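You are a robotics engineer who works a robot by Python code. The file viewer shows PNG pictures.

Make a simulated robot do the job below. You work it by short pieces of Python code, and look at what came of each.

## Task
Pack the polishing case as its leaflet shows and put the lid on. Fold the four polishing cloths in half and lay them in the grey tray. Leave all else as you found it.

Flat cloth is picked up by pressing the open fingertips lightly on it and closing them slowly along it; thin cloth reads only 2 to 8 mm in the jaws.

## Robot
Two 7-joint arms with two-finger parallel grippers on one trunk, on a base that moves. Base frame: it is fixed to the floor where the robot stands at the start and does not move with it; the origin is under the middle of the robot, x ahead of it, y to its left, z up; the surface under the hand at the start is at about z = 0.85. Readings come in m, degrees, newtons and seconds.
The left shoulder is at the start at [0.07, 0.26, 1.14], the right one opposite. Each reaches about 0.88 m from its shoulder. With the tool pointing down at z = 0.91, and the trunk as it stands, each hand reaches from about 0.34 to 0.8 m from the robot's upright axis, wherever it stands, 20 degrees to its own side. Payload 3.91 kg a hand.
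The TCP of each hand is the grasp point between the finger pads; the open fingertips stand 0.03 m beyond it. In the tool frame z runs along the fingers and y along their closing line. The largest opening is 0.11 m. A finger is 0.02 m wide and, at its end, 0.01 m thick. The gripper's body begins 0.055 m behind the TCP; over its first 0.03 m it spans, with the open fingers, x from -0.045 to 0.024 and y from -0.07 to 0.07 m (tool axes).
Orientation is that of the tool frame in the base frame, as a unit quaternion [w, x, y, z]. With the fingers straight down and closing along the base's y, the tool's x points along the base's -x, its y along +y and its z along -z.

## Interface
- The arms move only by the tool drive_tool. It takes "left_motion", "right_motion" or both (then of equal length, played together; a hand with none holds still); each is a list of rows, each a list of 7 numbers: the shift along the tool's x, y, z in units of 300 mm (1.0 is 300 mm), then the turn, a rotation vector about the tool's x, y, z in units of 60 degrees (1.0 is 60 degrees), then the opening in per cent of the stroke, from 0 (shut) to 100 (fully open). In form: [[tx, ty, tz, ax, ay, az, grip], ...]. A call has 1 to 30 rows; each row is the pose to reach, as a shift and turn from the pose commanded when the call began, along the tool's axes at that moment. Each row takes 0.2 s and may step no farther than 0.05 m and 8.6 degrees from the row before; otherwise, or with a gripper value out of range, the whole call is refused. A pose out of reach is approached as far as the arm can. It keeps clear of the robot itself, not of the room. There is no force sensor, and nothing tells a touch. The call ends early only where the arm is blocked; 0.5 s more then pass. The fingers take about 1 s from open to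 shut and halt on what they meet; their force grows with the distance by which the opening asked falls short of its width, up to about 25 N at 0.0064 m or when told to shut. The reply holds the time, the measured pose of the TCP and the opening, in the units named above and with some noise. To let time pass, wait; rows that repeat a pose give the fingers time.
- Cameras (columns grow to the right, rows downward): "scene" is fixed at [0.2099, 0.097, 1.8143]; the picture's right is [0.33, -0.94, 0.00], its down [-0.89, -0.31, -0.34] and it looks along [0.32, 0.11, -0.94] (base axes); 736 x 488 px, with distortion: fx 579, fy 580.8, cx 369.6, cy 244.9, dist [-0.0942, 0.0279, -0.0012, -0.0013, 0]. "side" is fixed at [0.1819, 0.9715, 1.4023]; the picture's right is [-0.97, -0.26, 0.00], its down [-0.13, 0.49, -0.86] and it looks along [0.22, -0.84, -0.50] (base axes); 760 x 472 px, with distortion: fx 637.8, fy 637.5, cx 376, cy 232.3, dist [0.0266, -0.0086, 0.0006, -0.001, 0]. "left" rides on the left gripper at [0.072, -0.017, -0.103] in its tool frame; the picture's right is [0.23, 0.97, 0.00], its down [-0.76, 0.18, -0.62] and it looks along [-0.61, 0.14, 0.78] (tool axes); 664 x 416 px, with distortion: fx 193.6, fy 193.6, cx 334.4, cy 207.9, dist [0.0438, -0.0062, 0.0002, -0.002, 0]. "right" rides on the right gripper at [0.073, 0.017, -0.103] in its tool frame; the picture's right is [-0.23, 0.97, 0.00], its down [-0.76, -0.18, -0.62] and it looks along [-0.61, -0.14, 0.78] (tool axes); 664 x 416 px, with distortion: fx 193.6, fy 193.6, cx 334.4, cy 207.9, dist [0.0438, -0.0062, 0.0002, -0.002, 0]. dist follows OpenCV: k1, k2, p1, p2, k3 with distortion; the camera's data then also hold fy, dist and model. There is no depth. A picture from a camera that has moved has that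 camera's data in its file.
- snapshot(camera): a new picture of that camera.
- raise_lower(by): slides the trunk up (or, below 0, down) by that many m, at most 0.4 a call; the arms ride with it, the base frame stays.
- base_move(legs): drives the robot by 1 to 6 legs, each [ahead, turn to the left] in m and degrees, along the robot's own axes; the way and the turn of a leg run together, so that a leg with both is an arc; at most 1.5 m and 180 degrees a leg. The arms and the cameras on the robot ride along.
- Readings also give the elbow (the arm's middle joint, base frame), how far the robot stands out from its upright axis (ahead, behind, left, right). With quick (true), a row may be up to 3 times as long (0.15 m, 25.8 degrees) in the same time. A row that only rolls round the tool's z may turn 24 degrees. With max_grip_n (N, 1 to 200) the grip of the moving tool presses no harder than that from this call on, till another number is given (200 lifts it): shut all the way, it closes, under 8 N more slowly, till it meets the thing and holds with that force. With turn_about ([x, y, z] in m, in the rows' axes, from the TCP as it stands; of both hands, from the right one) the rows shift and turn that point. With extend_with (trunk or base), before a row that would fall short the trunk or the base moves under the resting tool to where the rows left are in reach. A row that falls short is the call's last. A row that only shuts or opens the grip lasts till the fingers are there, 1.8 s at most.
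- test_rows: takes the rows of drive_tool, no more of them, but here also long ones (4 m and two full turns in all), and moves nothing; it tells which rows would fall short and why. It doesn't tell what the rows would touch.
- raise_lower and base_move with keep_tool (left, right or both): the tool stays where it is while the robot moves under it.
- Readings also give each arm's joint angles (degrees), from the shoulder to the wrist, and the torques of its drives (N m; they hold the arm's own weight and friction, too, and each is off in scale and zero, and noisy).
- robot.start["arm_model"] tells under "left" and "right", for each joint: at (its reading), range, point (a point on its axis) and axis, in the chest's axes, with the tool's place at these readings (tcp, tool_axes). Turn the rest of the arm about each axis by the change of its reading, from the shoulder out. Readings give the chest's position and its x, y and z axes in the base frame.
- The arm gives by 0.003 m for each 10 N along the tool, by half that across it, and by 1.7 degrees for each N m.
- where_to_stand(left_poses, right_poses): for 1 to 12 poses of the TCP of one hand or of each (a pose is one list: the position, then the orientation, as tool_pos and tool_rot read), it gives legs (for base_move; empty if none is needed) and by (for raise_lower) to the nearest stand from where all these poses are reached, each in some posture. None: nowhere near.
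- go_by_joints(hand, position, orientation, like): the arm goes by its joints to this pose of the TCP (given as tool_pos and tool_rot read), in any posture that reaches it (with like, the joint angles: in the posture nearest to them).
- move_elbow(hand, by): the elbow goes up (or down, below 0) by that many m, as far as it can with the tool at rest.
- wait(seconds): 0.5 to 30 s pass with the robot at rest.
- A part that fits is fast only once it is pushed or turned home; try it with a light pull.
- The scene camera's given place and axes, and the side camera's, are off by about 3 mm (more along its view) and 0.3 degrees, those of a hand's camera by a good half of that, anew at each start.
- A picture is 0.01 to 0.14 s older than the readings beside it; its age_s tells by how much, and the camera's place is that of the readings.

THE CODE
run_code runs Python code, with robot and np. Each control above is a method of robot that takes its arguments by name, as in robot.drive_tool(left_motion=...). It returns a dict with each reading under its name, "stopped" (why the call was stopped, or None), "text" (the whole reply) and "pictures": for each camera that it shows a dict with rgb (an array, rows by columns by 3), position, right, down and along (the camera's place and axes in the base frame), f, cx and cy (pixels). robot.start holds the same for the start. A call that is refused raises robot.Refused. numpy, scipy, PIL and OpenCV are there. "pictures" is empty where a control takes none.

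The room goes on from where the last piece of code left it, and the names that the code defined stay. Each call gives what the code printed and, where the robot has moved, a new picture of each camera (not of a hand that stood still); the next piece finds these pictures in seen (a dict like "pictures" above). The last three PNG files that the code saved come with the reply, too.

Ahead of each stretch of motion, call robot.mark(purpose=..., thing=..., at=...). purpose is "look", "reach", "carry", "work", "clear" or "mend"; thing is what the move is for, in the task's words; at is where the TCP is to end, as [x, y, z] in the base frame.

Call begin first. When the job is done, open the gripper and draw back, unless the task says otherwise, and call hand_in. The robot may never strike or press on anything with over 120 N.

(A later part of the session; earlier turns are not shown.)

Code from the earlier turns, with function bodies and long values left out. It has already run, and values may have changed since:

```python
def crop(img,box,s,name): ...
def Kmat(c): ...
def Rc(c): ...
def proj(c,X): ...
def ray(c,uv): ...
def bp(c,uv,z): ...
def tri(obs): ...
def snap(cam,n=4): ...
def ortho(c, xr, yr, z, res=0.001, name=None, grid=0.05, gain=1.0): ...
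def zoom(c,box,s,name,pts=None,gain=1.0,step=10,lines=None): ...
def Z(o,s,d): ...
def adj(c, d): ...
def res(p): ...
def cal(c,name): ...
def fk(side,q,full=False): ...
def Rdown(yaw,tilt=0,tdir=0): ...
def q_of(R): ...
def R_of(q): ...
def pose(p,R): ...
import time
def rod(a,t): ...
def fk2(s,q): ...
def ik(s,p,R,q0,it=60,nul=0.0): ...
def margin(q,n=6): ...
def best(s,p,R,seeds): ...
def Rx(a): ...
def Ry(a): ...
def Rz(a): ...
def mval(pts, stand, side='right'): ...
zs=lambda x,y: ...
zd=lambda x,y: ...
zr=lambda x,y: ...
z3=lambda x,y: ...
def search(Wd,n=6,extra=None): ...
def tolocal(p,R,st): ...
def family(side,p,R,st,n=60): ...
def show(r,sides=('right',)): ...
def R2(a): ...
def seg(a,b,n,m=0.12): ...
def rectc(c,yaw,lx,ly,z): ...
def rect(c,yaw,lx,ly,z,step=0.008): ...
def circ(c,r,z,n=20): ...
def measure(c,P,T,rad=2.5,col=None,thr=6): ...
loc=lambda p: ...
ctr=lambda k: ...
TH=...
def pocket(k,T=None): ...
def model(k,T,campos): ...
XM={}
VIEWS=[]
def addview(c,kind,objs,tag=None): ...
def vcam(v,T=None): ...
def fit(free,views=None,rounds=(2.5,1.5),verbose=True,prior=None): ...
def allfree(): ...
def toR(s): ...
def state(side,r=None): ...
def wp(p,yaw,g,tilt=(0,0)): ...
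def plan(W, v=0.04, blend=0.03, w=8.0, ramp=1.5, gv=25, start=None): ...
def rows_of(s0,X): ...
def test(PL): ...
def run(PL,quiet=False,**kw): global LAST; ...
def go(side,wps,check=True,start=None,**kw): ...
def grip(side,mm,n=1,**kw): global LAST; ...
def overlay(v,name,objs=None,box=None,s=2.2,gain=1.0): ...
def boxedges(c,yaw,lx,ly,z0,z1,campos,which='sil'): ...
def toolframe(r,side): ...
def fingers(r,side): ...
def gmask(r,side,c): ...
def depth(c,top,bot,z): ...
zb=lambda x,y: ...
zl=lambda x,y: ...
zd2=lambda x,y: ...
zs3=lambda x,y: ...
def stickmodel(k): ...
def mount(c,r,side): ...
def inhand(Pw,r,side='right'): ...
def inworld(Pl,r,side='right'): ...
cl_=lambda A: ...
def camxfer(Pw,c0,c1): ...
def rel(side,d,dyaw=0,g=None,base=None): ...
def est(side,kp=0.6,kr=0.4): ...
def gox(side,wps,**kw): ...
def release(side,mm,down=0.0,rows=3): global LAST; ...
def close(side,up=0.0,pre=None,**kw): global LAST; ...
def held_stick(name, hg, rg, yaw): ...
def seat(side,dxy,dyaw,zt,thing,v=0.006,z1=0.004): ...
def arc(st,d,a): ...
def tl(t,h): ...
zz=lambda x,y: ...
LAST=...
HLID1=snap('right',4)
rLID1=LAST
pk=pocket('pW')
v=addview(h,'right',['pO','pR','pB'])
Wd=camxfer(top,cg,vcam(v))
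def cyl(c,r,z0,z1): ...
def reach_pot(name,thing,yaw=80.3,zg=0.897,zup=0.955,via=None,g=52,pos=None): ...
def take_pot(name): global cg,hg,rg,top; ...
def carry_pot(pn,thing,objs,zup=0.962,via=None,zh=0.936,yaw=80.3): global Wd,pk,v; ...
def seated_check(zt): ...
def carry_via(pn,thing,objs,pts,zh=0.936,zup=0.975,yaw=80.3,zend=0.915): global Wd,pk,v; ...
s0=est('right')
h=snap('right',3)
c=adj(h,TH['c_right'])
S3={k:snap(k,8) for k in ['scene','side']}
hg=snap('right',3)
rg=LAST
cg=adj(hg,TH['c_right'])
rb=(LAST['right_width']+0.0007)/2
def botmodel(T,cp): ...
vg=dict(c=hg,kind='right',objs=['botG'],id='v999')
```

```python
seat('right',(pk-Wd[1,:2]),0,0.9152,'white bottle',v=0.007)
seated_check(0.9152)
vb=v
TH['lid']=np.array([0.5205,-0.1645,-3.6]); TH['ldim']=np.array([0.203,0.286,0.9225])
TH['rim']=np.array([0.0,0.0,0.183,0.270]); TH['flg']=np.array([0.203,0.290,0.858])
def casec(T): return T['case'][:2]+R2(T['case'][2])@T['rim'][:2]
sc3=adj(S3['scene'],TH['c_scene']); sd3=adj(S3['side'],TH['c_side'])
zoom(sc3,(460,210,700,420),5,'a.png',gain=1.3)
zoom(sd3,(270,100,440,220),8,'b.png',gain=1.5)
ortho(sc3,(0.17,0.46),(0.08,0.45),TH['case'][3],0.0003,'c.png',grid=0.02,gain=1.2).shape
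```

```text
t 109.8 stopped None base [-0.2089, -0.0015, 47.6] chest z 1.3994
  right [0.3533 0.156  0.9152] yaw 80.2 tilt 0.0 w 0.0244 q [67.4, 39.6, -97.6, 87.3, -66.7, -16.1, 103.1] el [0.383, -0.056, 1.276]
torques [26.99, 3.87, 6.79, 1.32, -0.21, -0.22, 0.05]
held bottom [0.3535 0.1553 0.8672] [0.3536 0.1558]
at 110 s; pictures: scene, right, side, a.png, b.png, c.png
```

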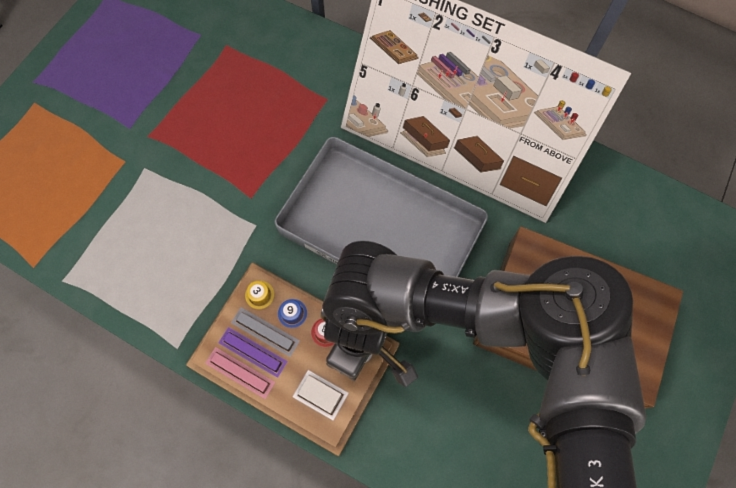

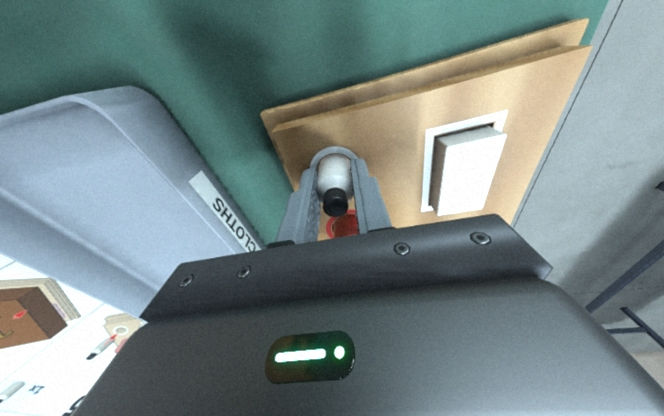

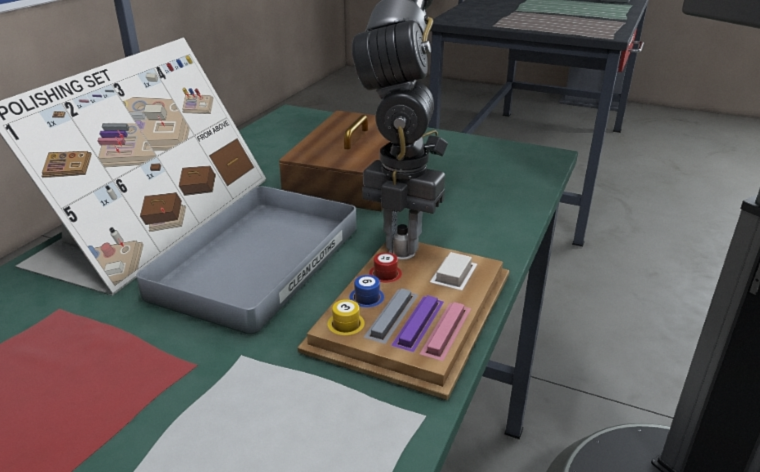

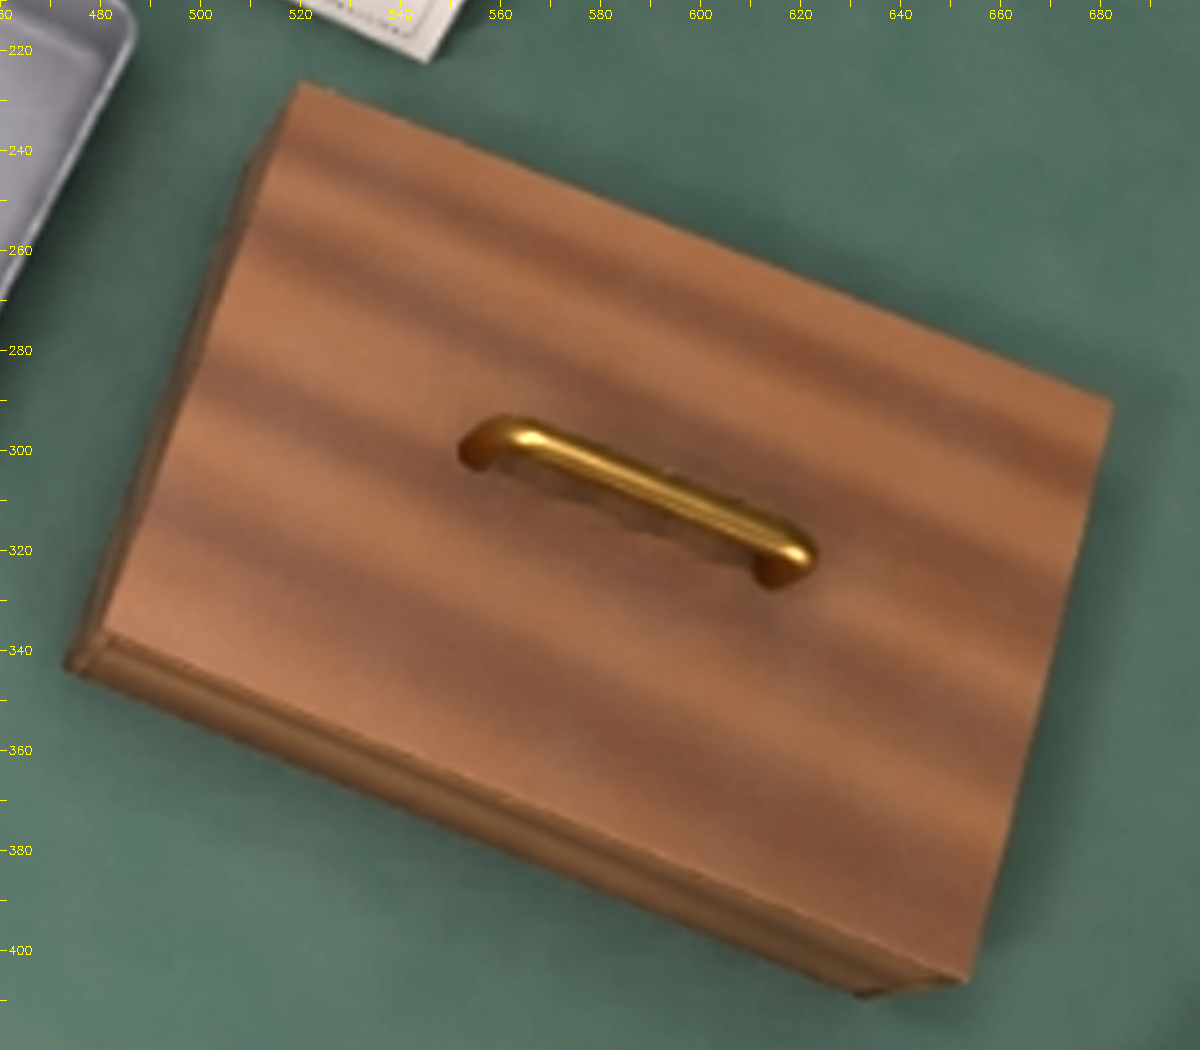

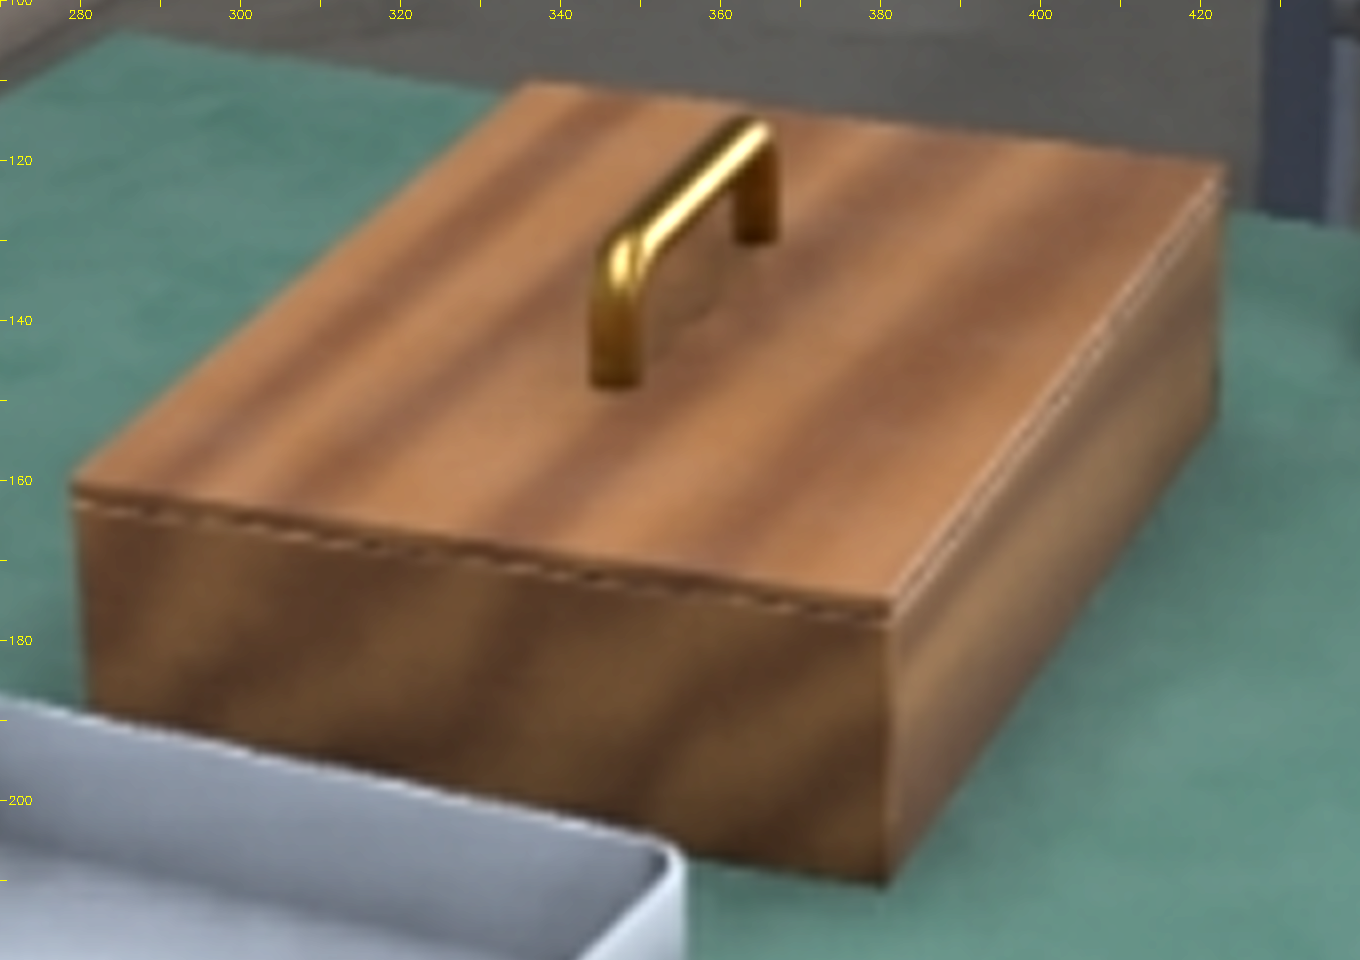

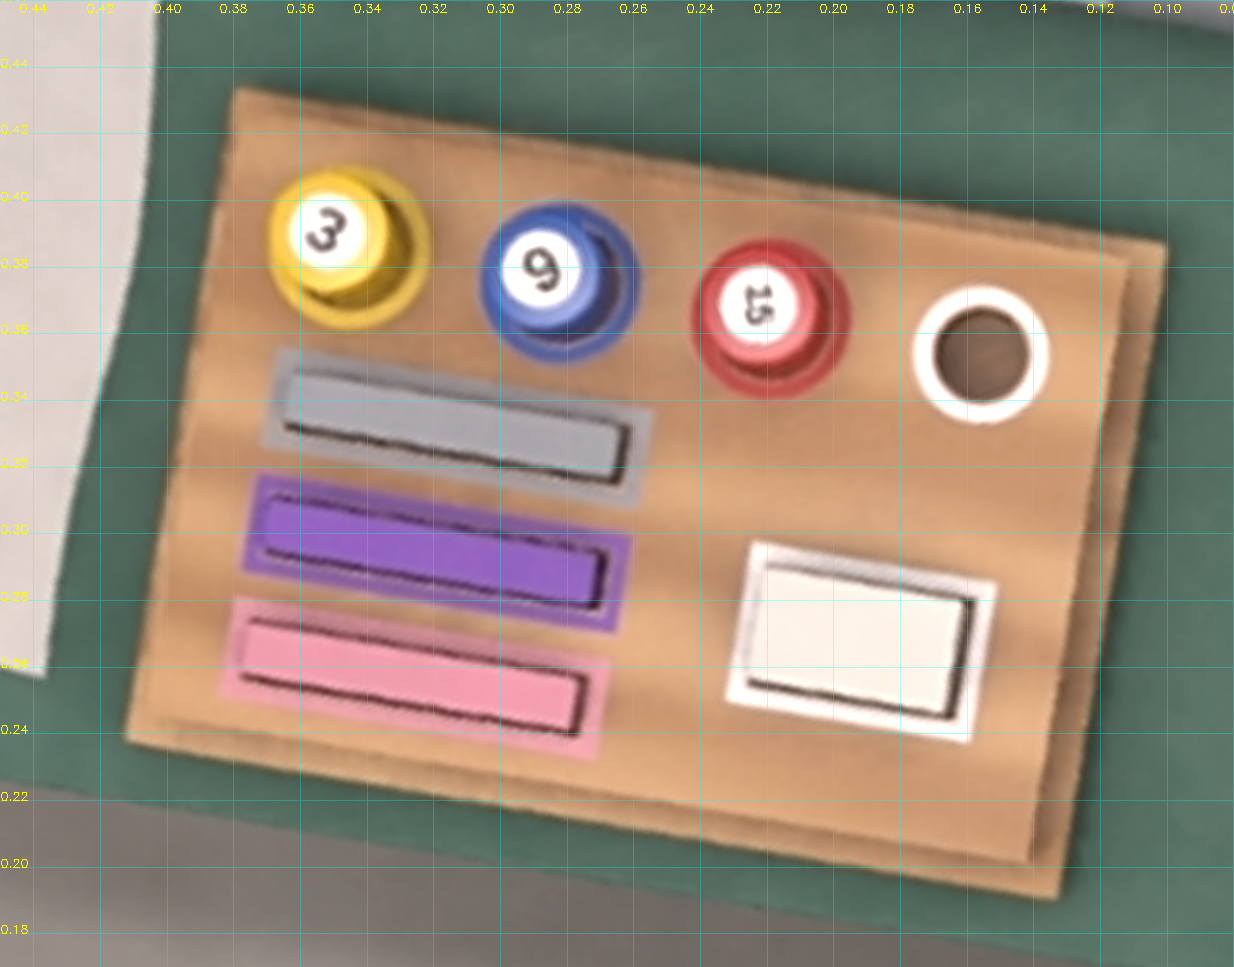

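```python
ZT=0.8485
def faces(c,yaw,lx,ly,cp):
    T=rectc(c,yaw,lx,ly,0); out=[]
    for i in range(4):
        d=T[(i+1)%4]-T[i]; n=np.array([d[1],-d[0],0])/np.linalg.norm(d); out.append(n[:2]@(cp[:2]-T[i,:2]))
    return out
def lidmodel(key):
    def f(T,cp):
        p=T[key]; d=T['ldim']; dz=p[3] if len(p)>3 else 0
        Tp=rectc(p[:2],p[2],d[0],d[1],d[2]+dz); B=rectc(p[:2],p[2],d[0],d[1],ZT+dz); o=[]
        for i,vv in enumerate(faces(TH[key][:2],TH[key][2],*TH['ldim'][:2],cp)):
            if vv<0: o.append(seg(Tp[i],Tp[(i+1)%4],16,0.06))
            elif vv>0.02: o.append(seg(B[i],B[(i+1)%4],16,0.06))
        return np.vstack([a for a,b in o]),np.vstack([b for a,b in o])
    return f
XM['lid']=lidmodel('lid')
def rimmodel(T,cp):
    Tp=rectc(casec(T),T['case'][2],*T['rim'][2:4],T['case'][3]); o=[seg(Tp[i],Tp[(i+1)%4],14,0.06) for i in range(4)]
    return np.vstack([a for a,b in o]),np.vstack([b for a,b in o])
def flgmodel(T,cp):
    Tp=rectc(casec(T),T['case'][2],*T['flg']); o=[]
    for i,vv in enumerate(faces(casec(TH),TH['case'][2],*TH['flg'][:2],cp)):
        o.append(seg(Tp[i],Tp[(i+1)%4],14,0.06))
    return np.vstack([a for a,b in o]),np.vstack([b for a,b in o])
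XM['rim']=rimmodel; XM['flg']=flgmodel
# start values from the corners seen
NRc=np.array([0.2012,0.1416]); FRc=np.array([0.3817,0.1116]); NLc=tri([(sd3,(300+793/5.5,200+963/5.5))]+[(sc3,(191.5,362.5))])[0]; print(NLc, bp(sd3,(300+793/5.5,200+963/5.5),TH['case'][3]))
NLc=bp(sd3,(300+793/5.5,200+963/5.5),TH['case'][3])[:2]
ctr_=(FRc+NLc)/2; TH['rim']=np.r_[R2(-TH['case'][2])@(ctr_-TH['case'][:2]),np.linalg.norm(FRc-NRc),np.linalg.norm(NLc-NRc)]; print(TH['rim'])
TH['flg']=np.array([0.203,0.288,0.858])
mk=lambda c,kind,objs,id_='v999':dict(c=c,kind=kind,objs=objs,id=id_)
TH['v999']=np.zeros(6)
lv=[mk(S3['scene'],'scene',['lid']),mk(S3['side'],'side',['lid']),dict(mk(VIEWS[4]['c'],'right',['lid'],'v4'),mask=gmask(robot.start,'right',vcam(VIEWS[4]))),dict(mk(VIEWS[14]['c'],'right',['lid'],'v14'),mask=VIEWS[14]['mask']),dict(mk(HLID1,'right',['lid']),mask=gmask(rLID1,'right',adj(HLID1,TH['c_right'])))]
fit(['lid','ldim'],views=lv,rounds=(4,2,1.5))
cv_=[mk(S3['scene'],'scene',['rim','flg']),mk(S3['side'],'side',['rim','flg'])]+[dict(VIEWS[i],objs=['rim','flg']) for i in (3,6,8,10,17,21)]
fit(['rim','flg'],views=cv_,rounds=(2.5,1.5,1.2))
print('case centre',casec(TH))
overlay(lv[4],'a.png',s=2); overlay(cv_[-1],'b.png',box=(240,0,600,240),s=4); overlay(cv_[1],'c.png',box=(290,220,520,410),s=5.5)
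```

```text
[0.2452 0.4058 0.8755] [0.2454 0.4088 0.8782]
[ 0.004  -0.0022  0.183   0.2708]
v999 scene lid:20/3.20
v999 side lid:20/1.52
v4 right lid:18/5.97
v14 right lid:15/1.00
v999 right lid:4/5.37
lid [  0.5297   0.0309 -60.5771] sd [0.0006 0.0016 0.9472]
ldim [ 0.1294 -0.0201  0.9222] sd [0.0006 0.0011 0.0017]
v999 scene rim:41/49.91 flg:56/84.76
v999 side rim:55/0.35 flg:36/0.27
v3 left rim:22/0.15 flg:12/0.18
v6 right rim:18/0.16 flg:9/0.71
v8 right rim:13/0.27 flg:9/0.24
v10 right rim:22/0.27 flg:18/0.19
v17 right rim:24/0.09 flg:12/0.47
v21 right rim:20/0.18 flg:9/0.38
rim [ 0.0051 -0.0025  0.1834  0.2702] sd [0.     0.     0.0001 0.0001]
flg [0.2038 0.2899 0.8577] sd [0.0002 0.0001 0.0001]
case centre [0.3146 0.2597]
at 110 s; pictures: a.png, b.png, c.png
```

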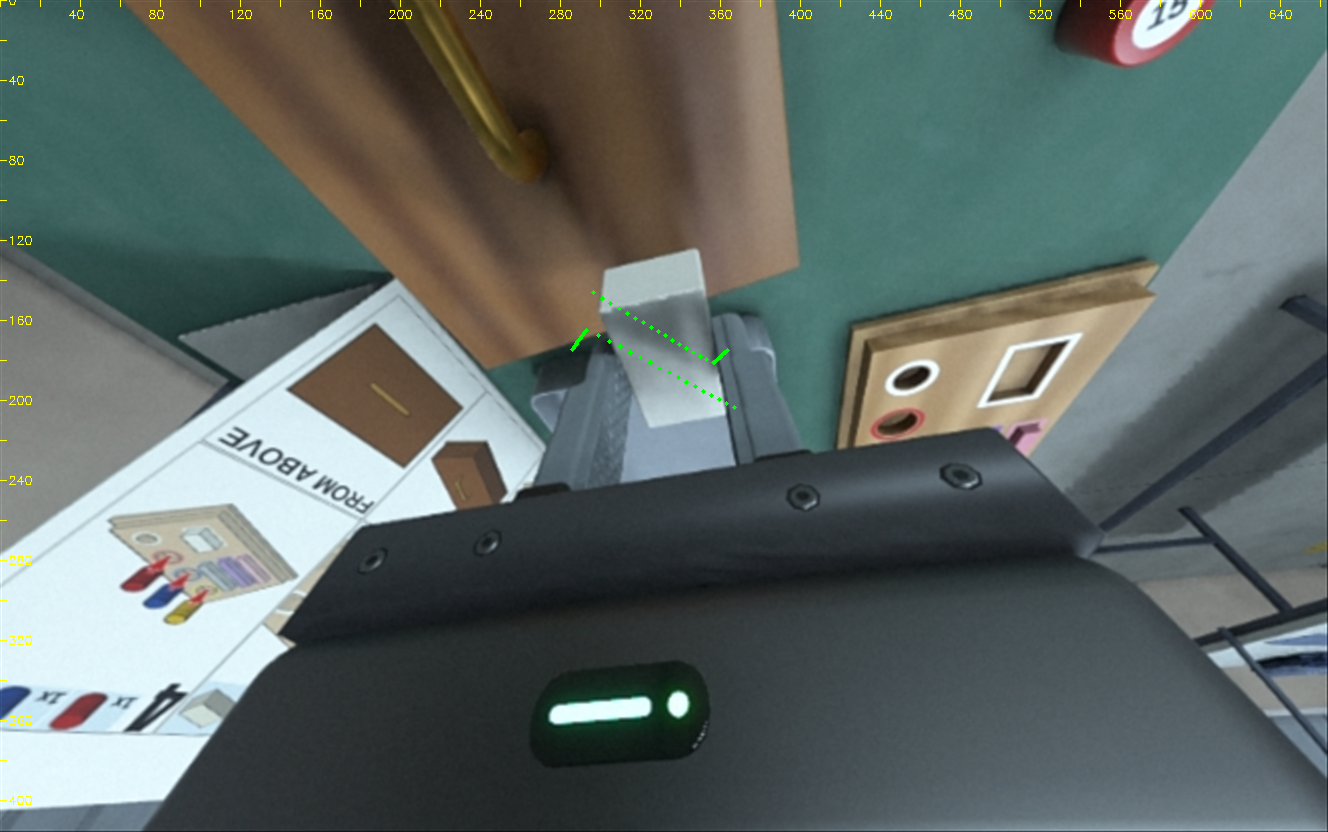

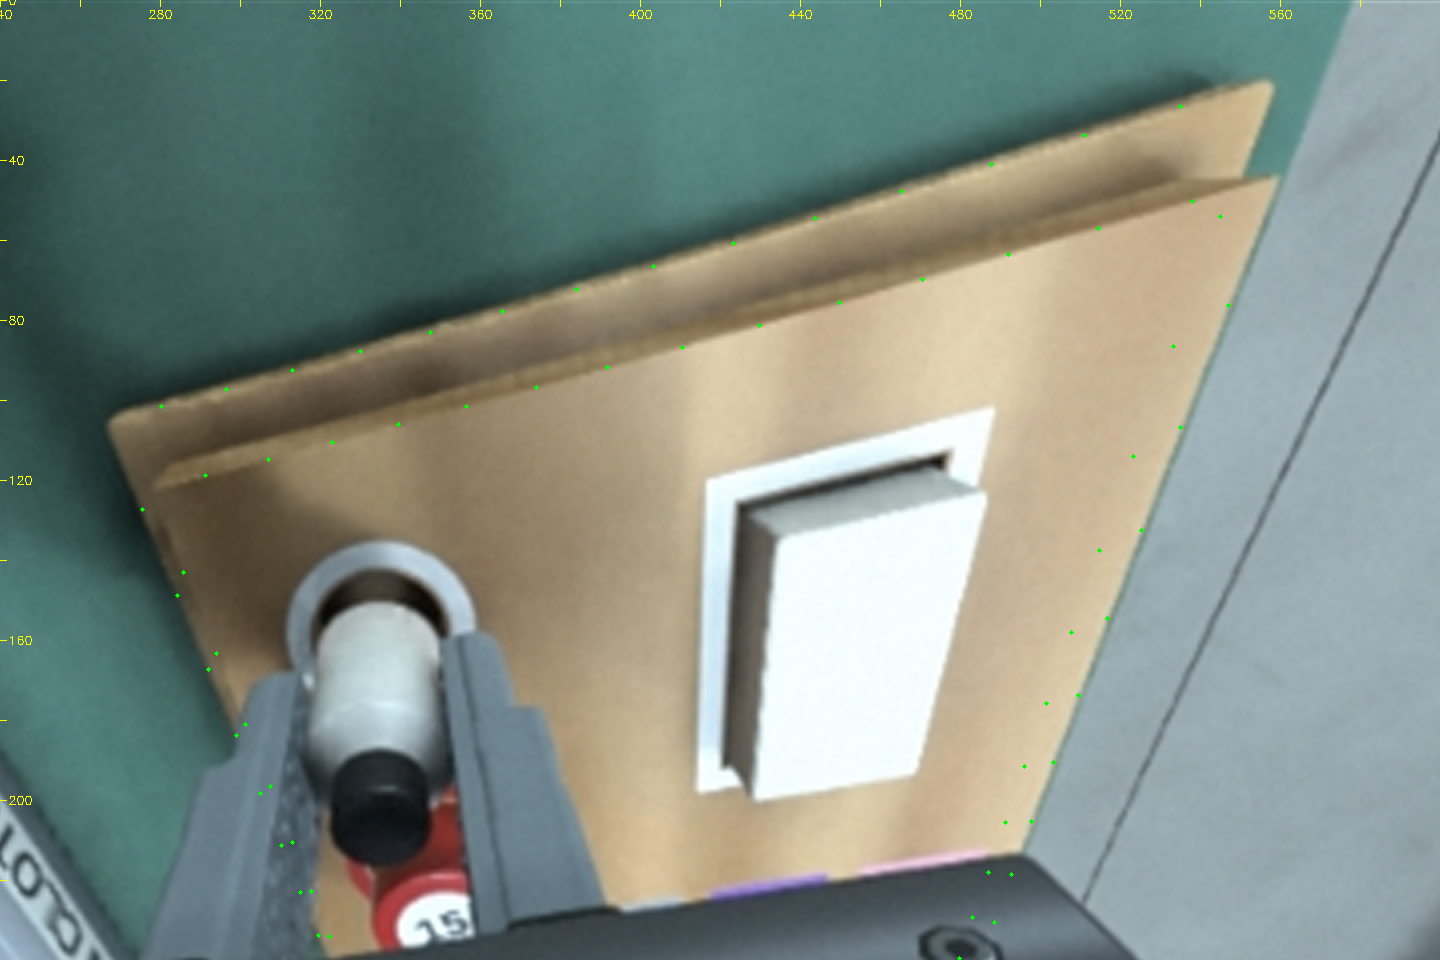

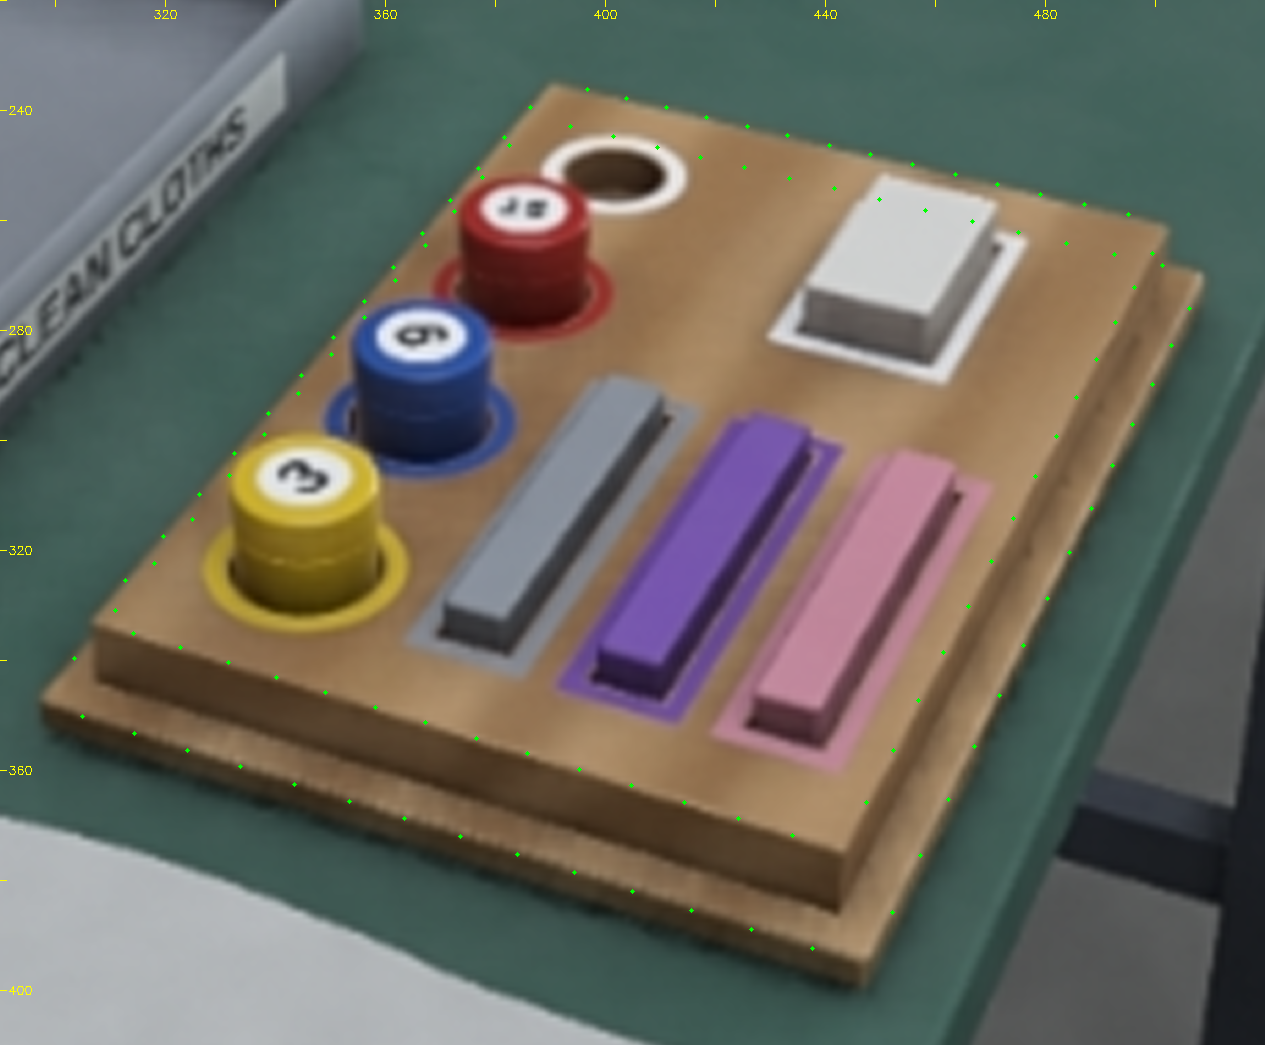

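```python
_n=[1000]
def mk(c,kind,objs,id_=None,mask=None):
    if id_ is None: _n[0]+=1; id_='v%d'%_n[0]; TH[id_]=np.zeros(6)
    return dict(c=c,kind=kind,objs=objs,id=id_,mask=mask)
TH['lid']=np.array([0.5205,-0.1645,-3.6]); TH['ldim']=np.array([0.203,0.286,0.9225])
lv=[mk(S3['scene'],'scene',['lid']),mk(S3['side'],'side',['lid']),mk(VIEWS[4]['c'],'right',['lid'],'v4',gmask(robot.start,'right',vcam(VIEWS[4]))),mk(VIEWS[14]['c'],'right',['lid'],'v14',VIEWS[14]['mask']),mk(HLID1,'right',['lid'],None,gmask(rLID1,'right',adj(HLID1,TH['c_right'])))]
fit(['lid','ldim'],views=lv,rounds=(4,2,1.5))
cv_=[mk(S3['scene'],'scene',['rim','flg']),mk(S3['side'],'side',['rim','flg'])]+[dict(VIEWS[i],objs=['rim','flg']) for i in (3,6,8,10,17,21)]
fit(['rim','flg'],views=cv_,rounds=(2.0,1.5,1.2))
print('case centre',casec(TH))
zh=lambda x,y:(460+x/5,210+y/5); zk=lambda x,y:(270+x/8,100+y/8)
print('feet',tri([(sc3,zh(478,452)),(sd3,zk(615,380))]),tri([(sc3,zh(773,570)),(sd3,zk(755,236))]))
lc=TH['lid']; ly_=R2(lc[2])@[0,1]
def handle(zc,r=0.006,c=None,yaw=None):
    c=lc[:2] if c is None else c; yaw=lc[2] if yaw is None else yaw; a=R2(yaw)@[0,1]
    return [[np.r_[c+0.05*a,zc-0.032],np.r_[c+0.05*a,zc],np.r_[c-0.05*a,zc],np.r_[c-0.05*a,zc-0.032]]]
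zoom(sd3,(330,105,380,155),14,'a.png',lines=handle(0.952),gain=1.4)
zoom(sc3,(540,280,640,340),9,'b.png',lines=handle(0.952),gain=1.3)
zoom(vcam(lv[4]),(60,0,420,200),3.5,'c.png',lines=handle(0.952),pts=model('lid',TH,vcam(lv[4])['position'])[0])
```

```text
v1001 scene lid:64/0.15
v1002 side lid:55/0.15
v4 right lid:30/0.11
v14 right lid:13/0.44
v1003 right lid:24/0.37
lid [ 0.5199 -0.1655 -4.0298] sd [0.0001 0.0001 0.0516]
ldim [0.1992 0.2858 0.9214] sd [0.0002 0.0003 0.0002]
v1004 scene rim:41/0.09 flg:56/0.11
v1005 side rim:56/0.34 flg:36/0.29
v3 left rim:22/0.17 flg:12/0.12
v6 right rim:18/0.28 flg:9/0.33
v8 right rim:13/0.22 flg:9/0.11
v10 right rim:23/0.31 flg:18/0.28
v17 right rim:24/0.18 flg:16/0.51
v21 right rim:20/0.23 flg:16/0.58
rim [ 0.0049 -0.0027  0.1836  0.2702] sd [0.     0.     0.0001 0.0001]
flg [0.2038 0.2903 0.8578] sd [0.0001 0.0001 0.0001]
case centre [0.3144 0.2595]
feet (array([ 0.5241, -0.116 ,  0.9218]), [array([-0. ,  0.1]), array([-0.1, -0. ])]) (array([ 0.5173, -0.216 ,  0.9217]), [array([-0. ,  0.2]), array([-0.2, -0. ])])
at 110 s; pictures: a.png, b.png, c.png
```

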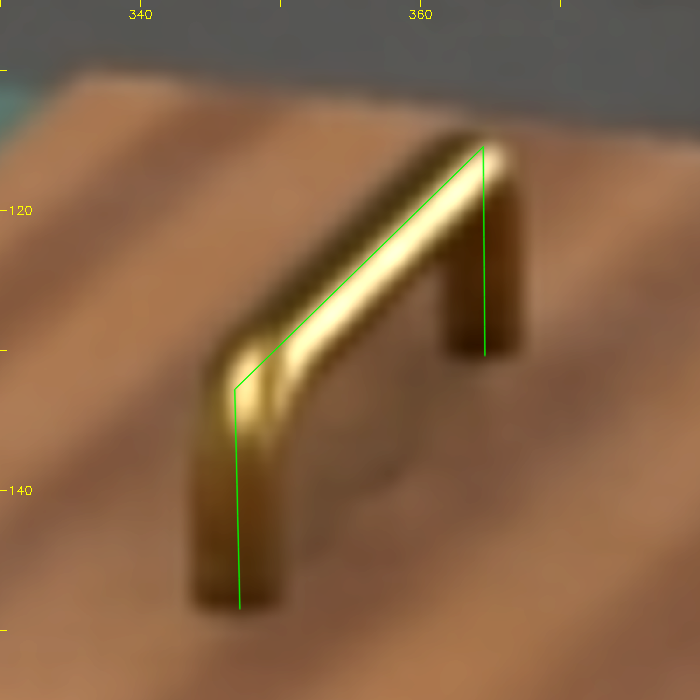

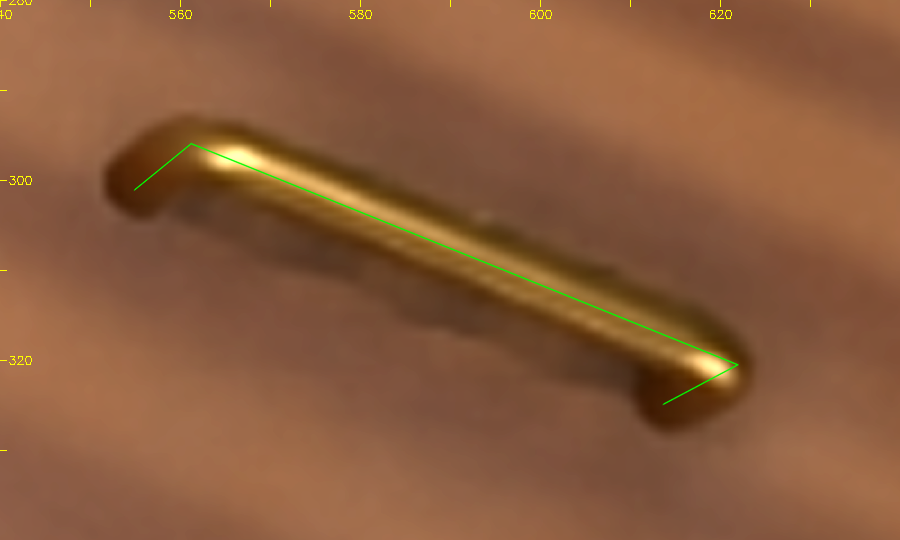

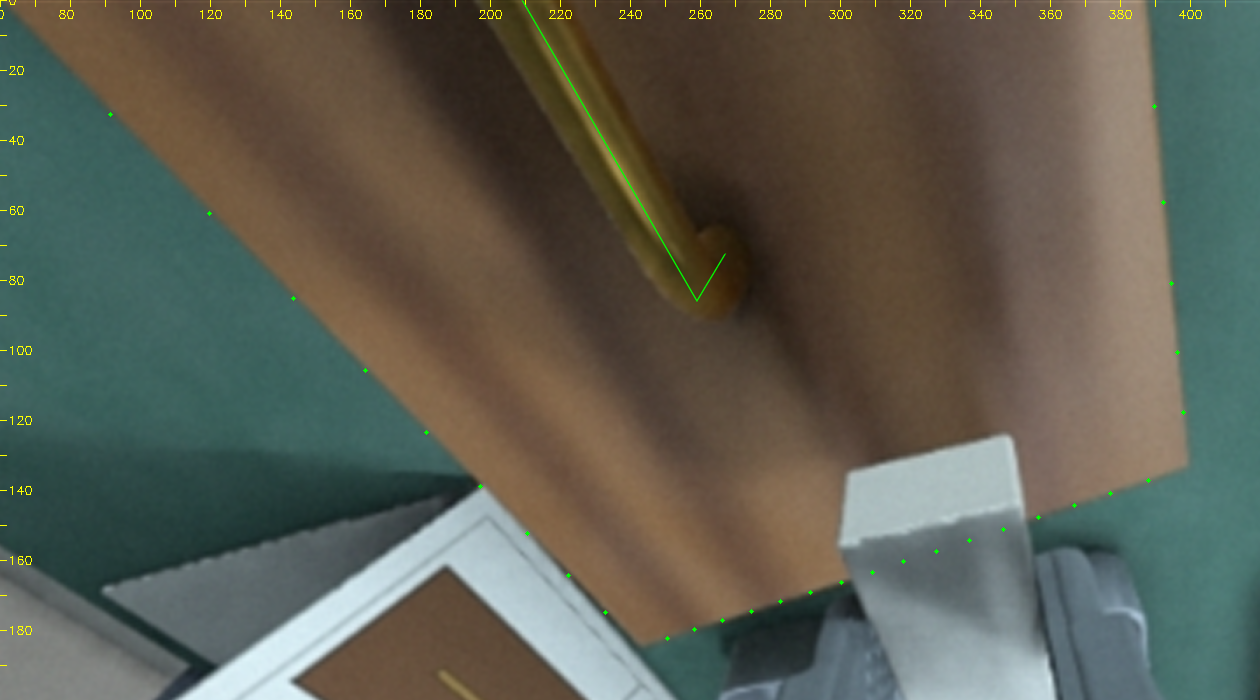

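```python
s0=est('right'); robot.mark(purpose='clear',thing='white bottle',at=[s0[0],s0[1],0.98]); release('right',40)
s0=est('right'); p=np.array([0.5203,-0.1657]); yaw=s0[3]+(TH['lid'][2]+90-state('right')[3]); print(yaw)
PL=plan({'right':[wp([s0[0],s0[1],0.985],s0[3],40),wp([*p,1.015],yaw,40),wp([*p,0.961],yaw,40)]},v=[0.03,0.045,0.02],blend=[0.02,0.02,0],start={'right':s0})
assert 'every row' in test(PL)
robot.mark(purpose='reach',thing='lid',at=[*p,0.961]); run(PL)
h=snap('right',4); vl=mk(h,'right',['lid'],None,gmask(LAST,'right',adj(h,TH['c_right'])))
c=vcam(vl); zoom(c,(0,0,664,416),2.2,'a.png',lines=handle(0.9515),pts=model('lid',TH,c['position'])[0],step=20)
S4={k:snap(k,6) for k in ['scene','side']}
zoom(adj(S4['side'],TH['c_side']),(290,210,520,410),5,'b.png',gain=1.2)
```

```text
t 110.6 stopped None base [-0.2089, -0.0015, 47.6] chest z 1.3994
  right [0.3532 0.1562 0.9151] yaw 80.2 tilt 0.0 w 0.0405 q [67.4, 39.6, -97.6, 87.3, -66.7, -16.1, 103.1] el [0.383, -0.056, 1.276]
86.01215959818869
test (14 rows): every row is in reach
t 113.9 stopped None base [-0.2089, -0.0015, 47.6] chest z 1.3989
  right [ 0.5202 -0.166   0.9607] yaw 86.0 tilt 0.1 w 0.0405 q [68.1, 77.7, -100.8, 78.8, -57.5, 1.2, 53.8] el [0.366, -0.291, 1.352]
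at 114 s; pictures: scene, right, side, a.png, b.png
```

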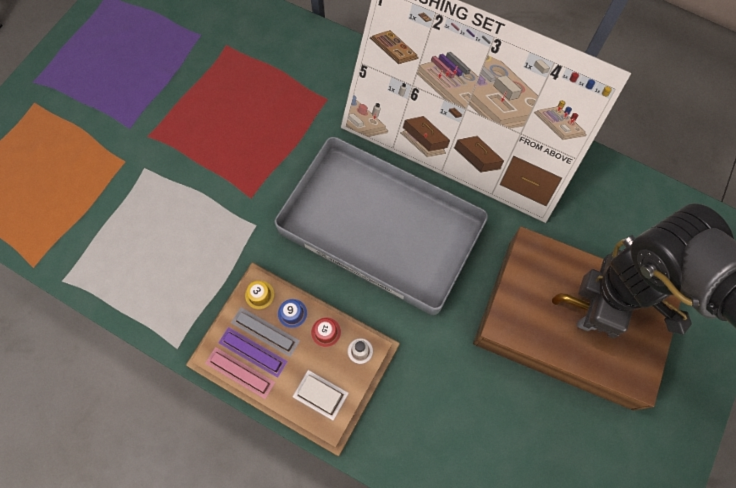

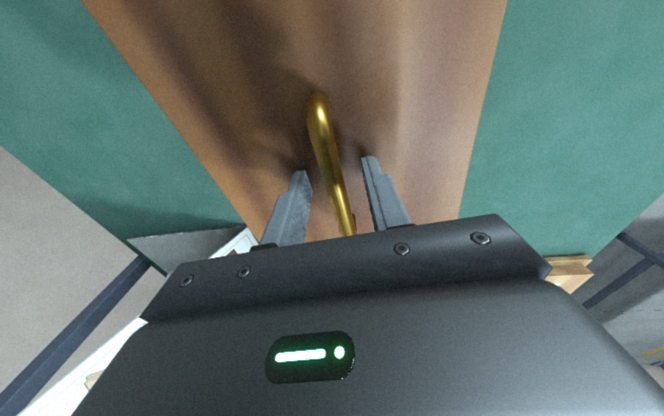

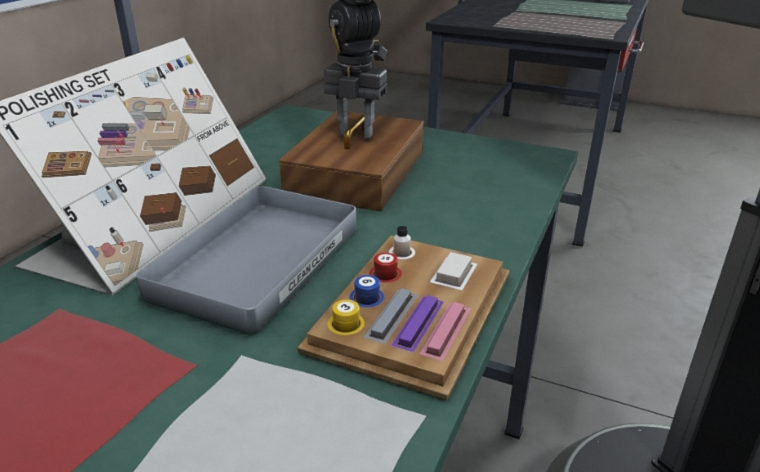

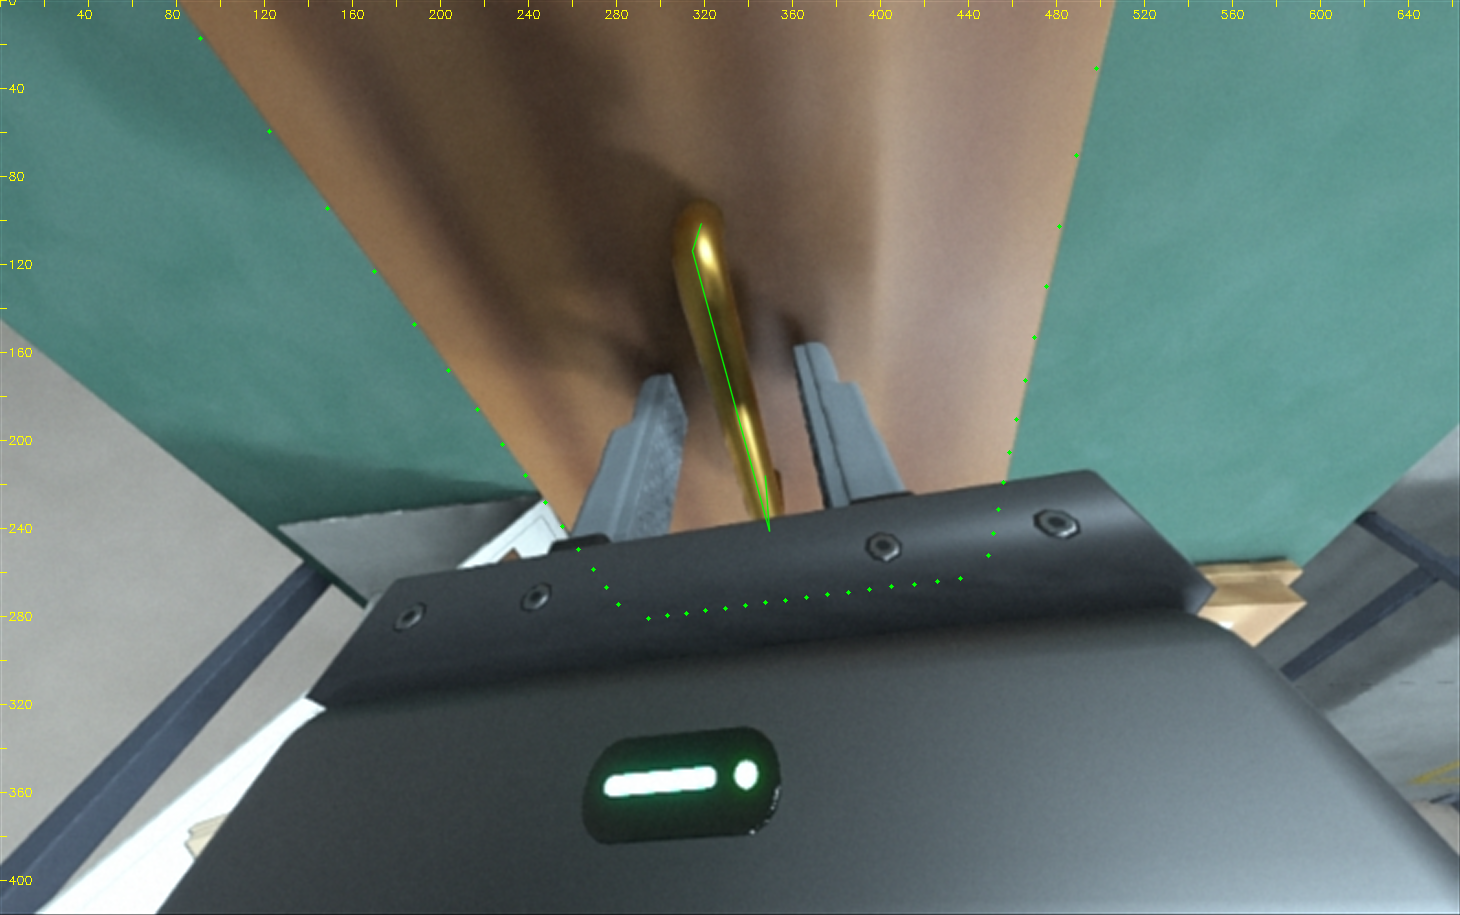

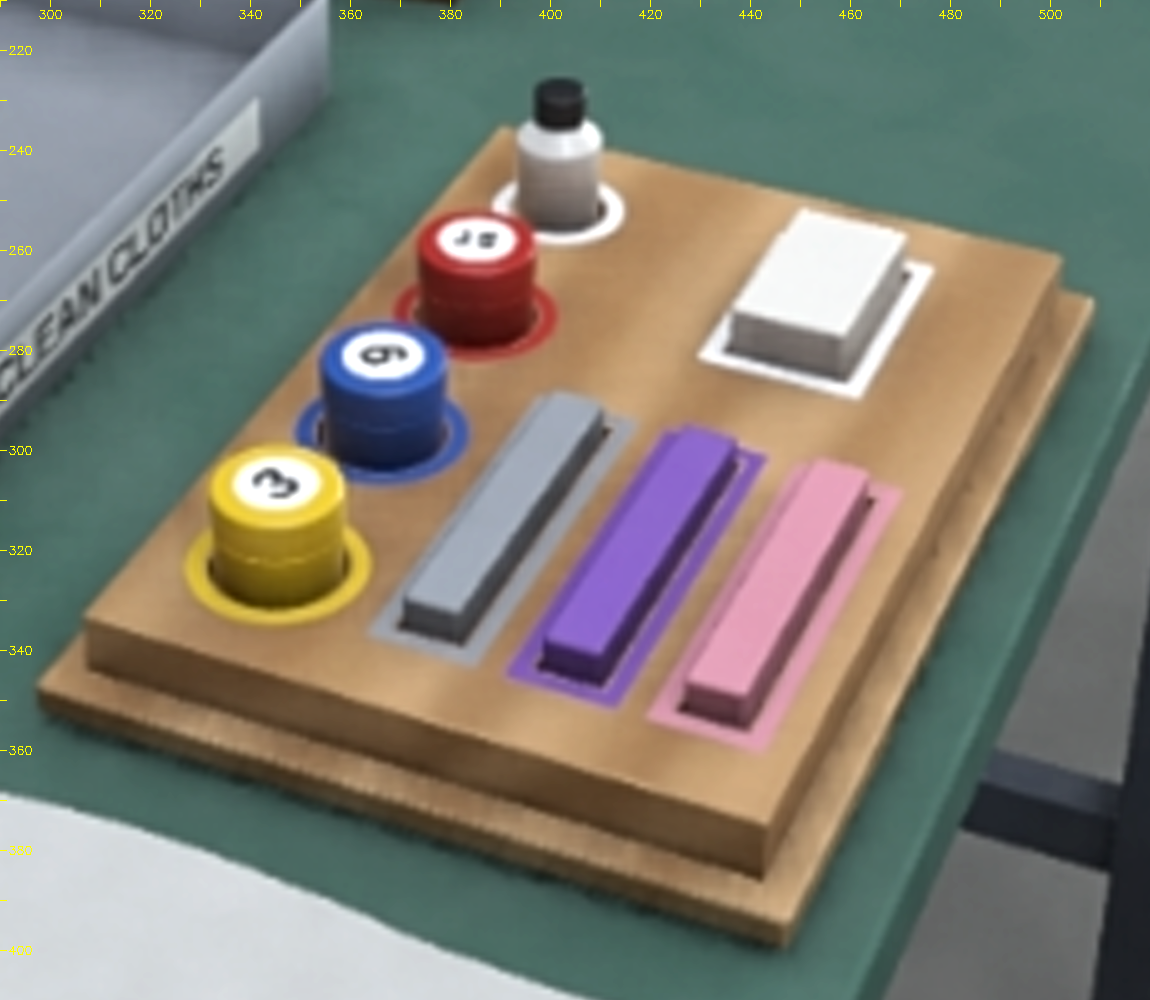

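```python
print('torques',LAST['right_joint torques'])
close('right'); assert 0.007<LAST['right_width']<0.016
hg=snap('right',3); rg=LAST; cg=adj(hg,TH['c_right'])
s0=est('right'); tp=casec(TH); yaw=s0[3]+(TH['case'][2]-TH['lid'][2])
PL=plan({'right':[wp([s0[0],s0[1],1.03],s0[3],0),wp([0.44,0.0,1.058],s0[3]-2,0),wp([*tp,1.058],yaw,0),wp([*tp,1.04],yaw,0)]},v=[0.022,0.032,0.032,0.012],blend=[0.03,0.08,0.012,0],ramp=2.5,start={'right':s0})
assert 'every row' in test(PL)
robot.mark(purpose='carry',thing='lid',at=[*tp,0.970]); run(PL)
print('torques',LAST['right_joint torques'])
time.sleep(0.5)
h=snap('right',4); S5={k:snap(k,5) for k in ['scene','side']}
lt=rectc(TH['lid'][:2],TH['lid'][2],*TH['ldim']); lb=lt-[0,0,TH['ldim'][2]-ZT]
c=adj(h,TH['c_right']); Wt=camxfer(lt,cg,c); Wb=camxfer(lb,cg,c); print(Wb,Wb.mean(0),tp)
zoom(adj(S5['side'],TH['c_side']),(270,110,560,410),4,'a.png',lines=[cl_(Wt),cl_(Wb)],gain=1.2)
zoom(adj(S5['scene'],TH['c_scene']),(130,210,440,488),4,'b.png',lines=[cl_(Wt),cl_(Wb)],gain=1.2)
zoom(c,(0,0,664,300),2,'c.png',lines=[cl_(Wt)])
```

```text
torques [14.36, 7.66, 6.06, -0.38, -0.23, -0.21, 0.06]
t 114.7 stopped None base [-0.2089, -0.0015, 47.6] chest z 1.3989
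  right [ 0.5201 -0.1658  0.9615] yaw 86.0 tilt 0.3 w 0.0125 q [68.2, 77.7, -100.8, 78.9, -57.7, 1.2, 53.8] el [0.366, -0.292, 1.353]
test (22 rows): every row is in reach
t 120.0 stopped None base [-0.2089, -0.0015, 47.6] chest z 1.3996
  right [0.3148 0.2592 1.0405] yaw 80.6 tilt 0.3 w 0.0125 q [91.3, 25.5, -112.8, 91.1, -67.7, 1.0, 122.7] el [0.369, 0.049, 1.396]
torques [34.81, 0.2, 8.71, -0.39, -0.33, -0.2, 0.07]
[[0.4354 0.3844 0.927 ]
 [0.239  0.417  0.9284]
 [0.1921 0.1351 0.9281]
 [0.3886 0.1024 0.9268]] [0.3138 0.2597 0.9276] [0.3144 0.2595]
at 120 s; pictures: scene, right, side, a.png, b.png, c.png
```

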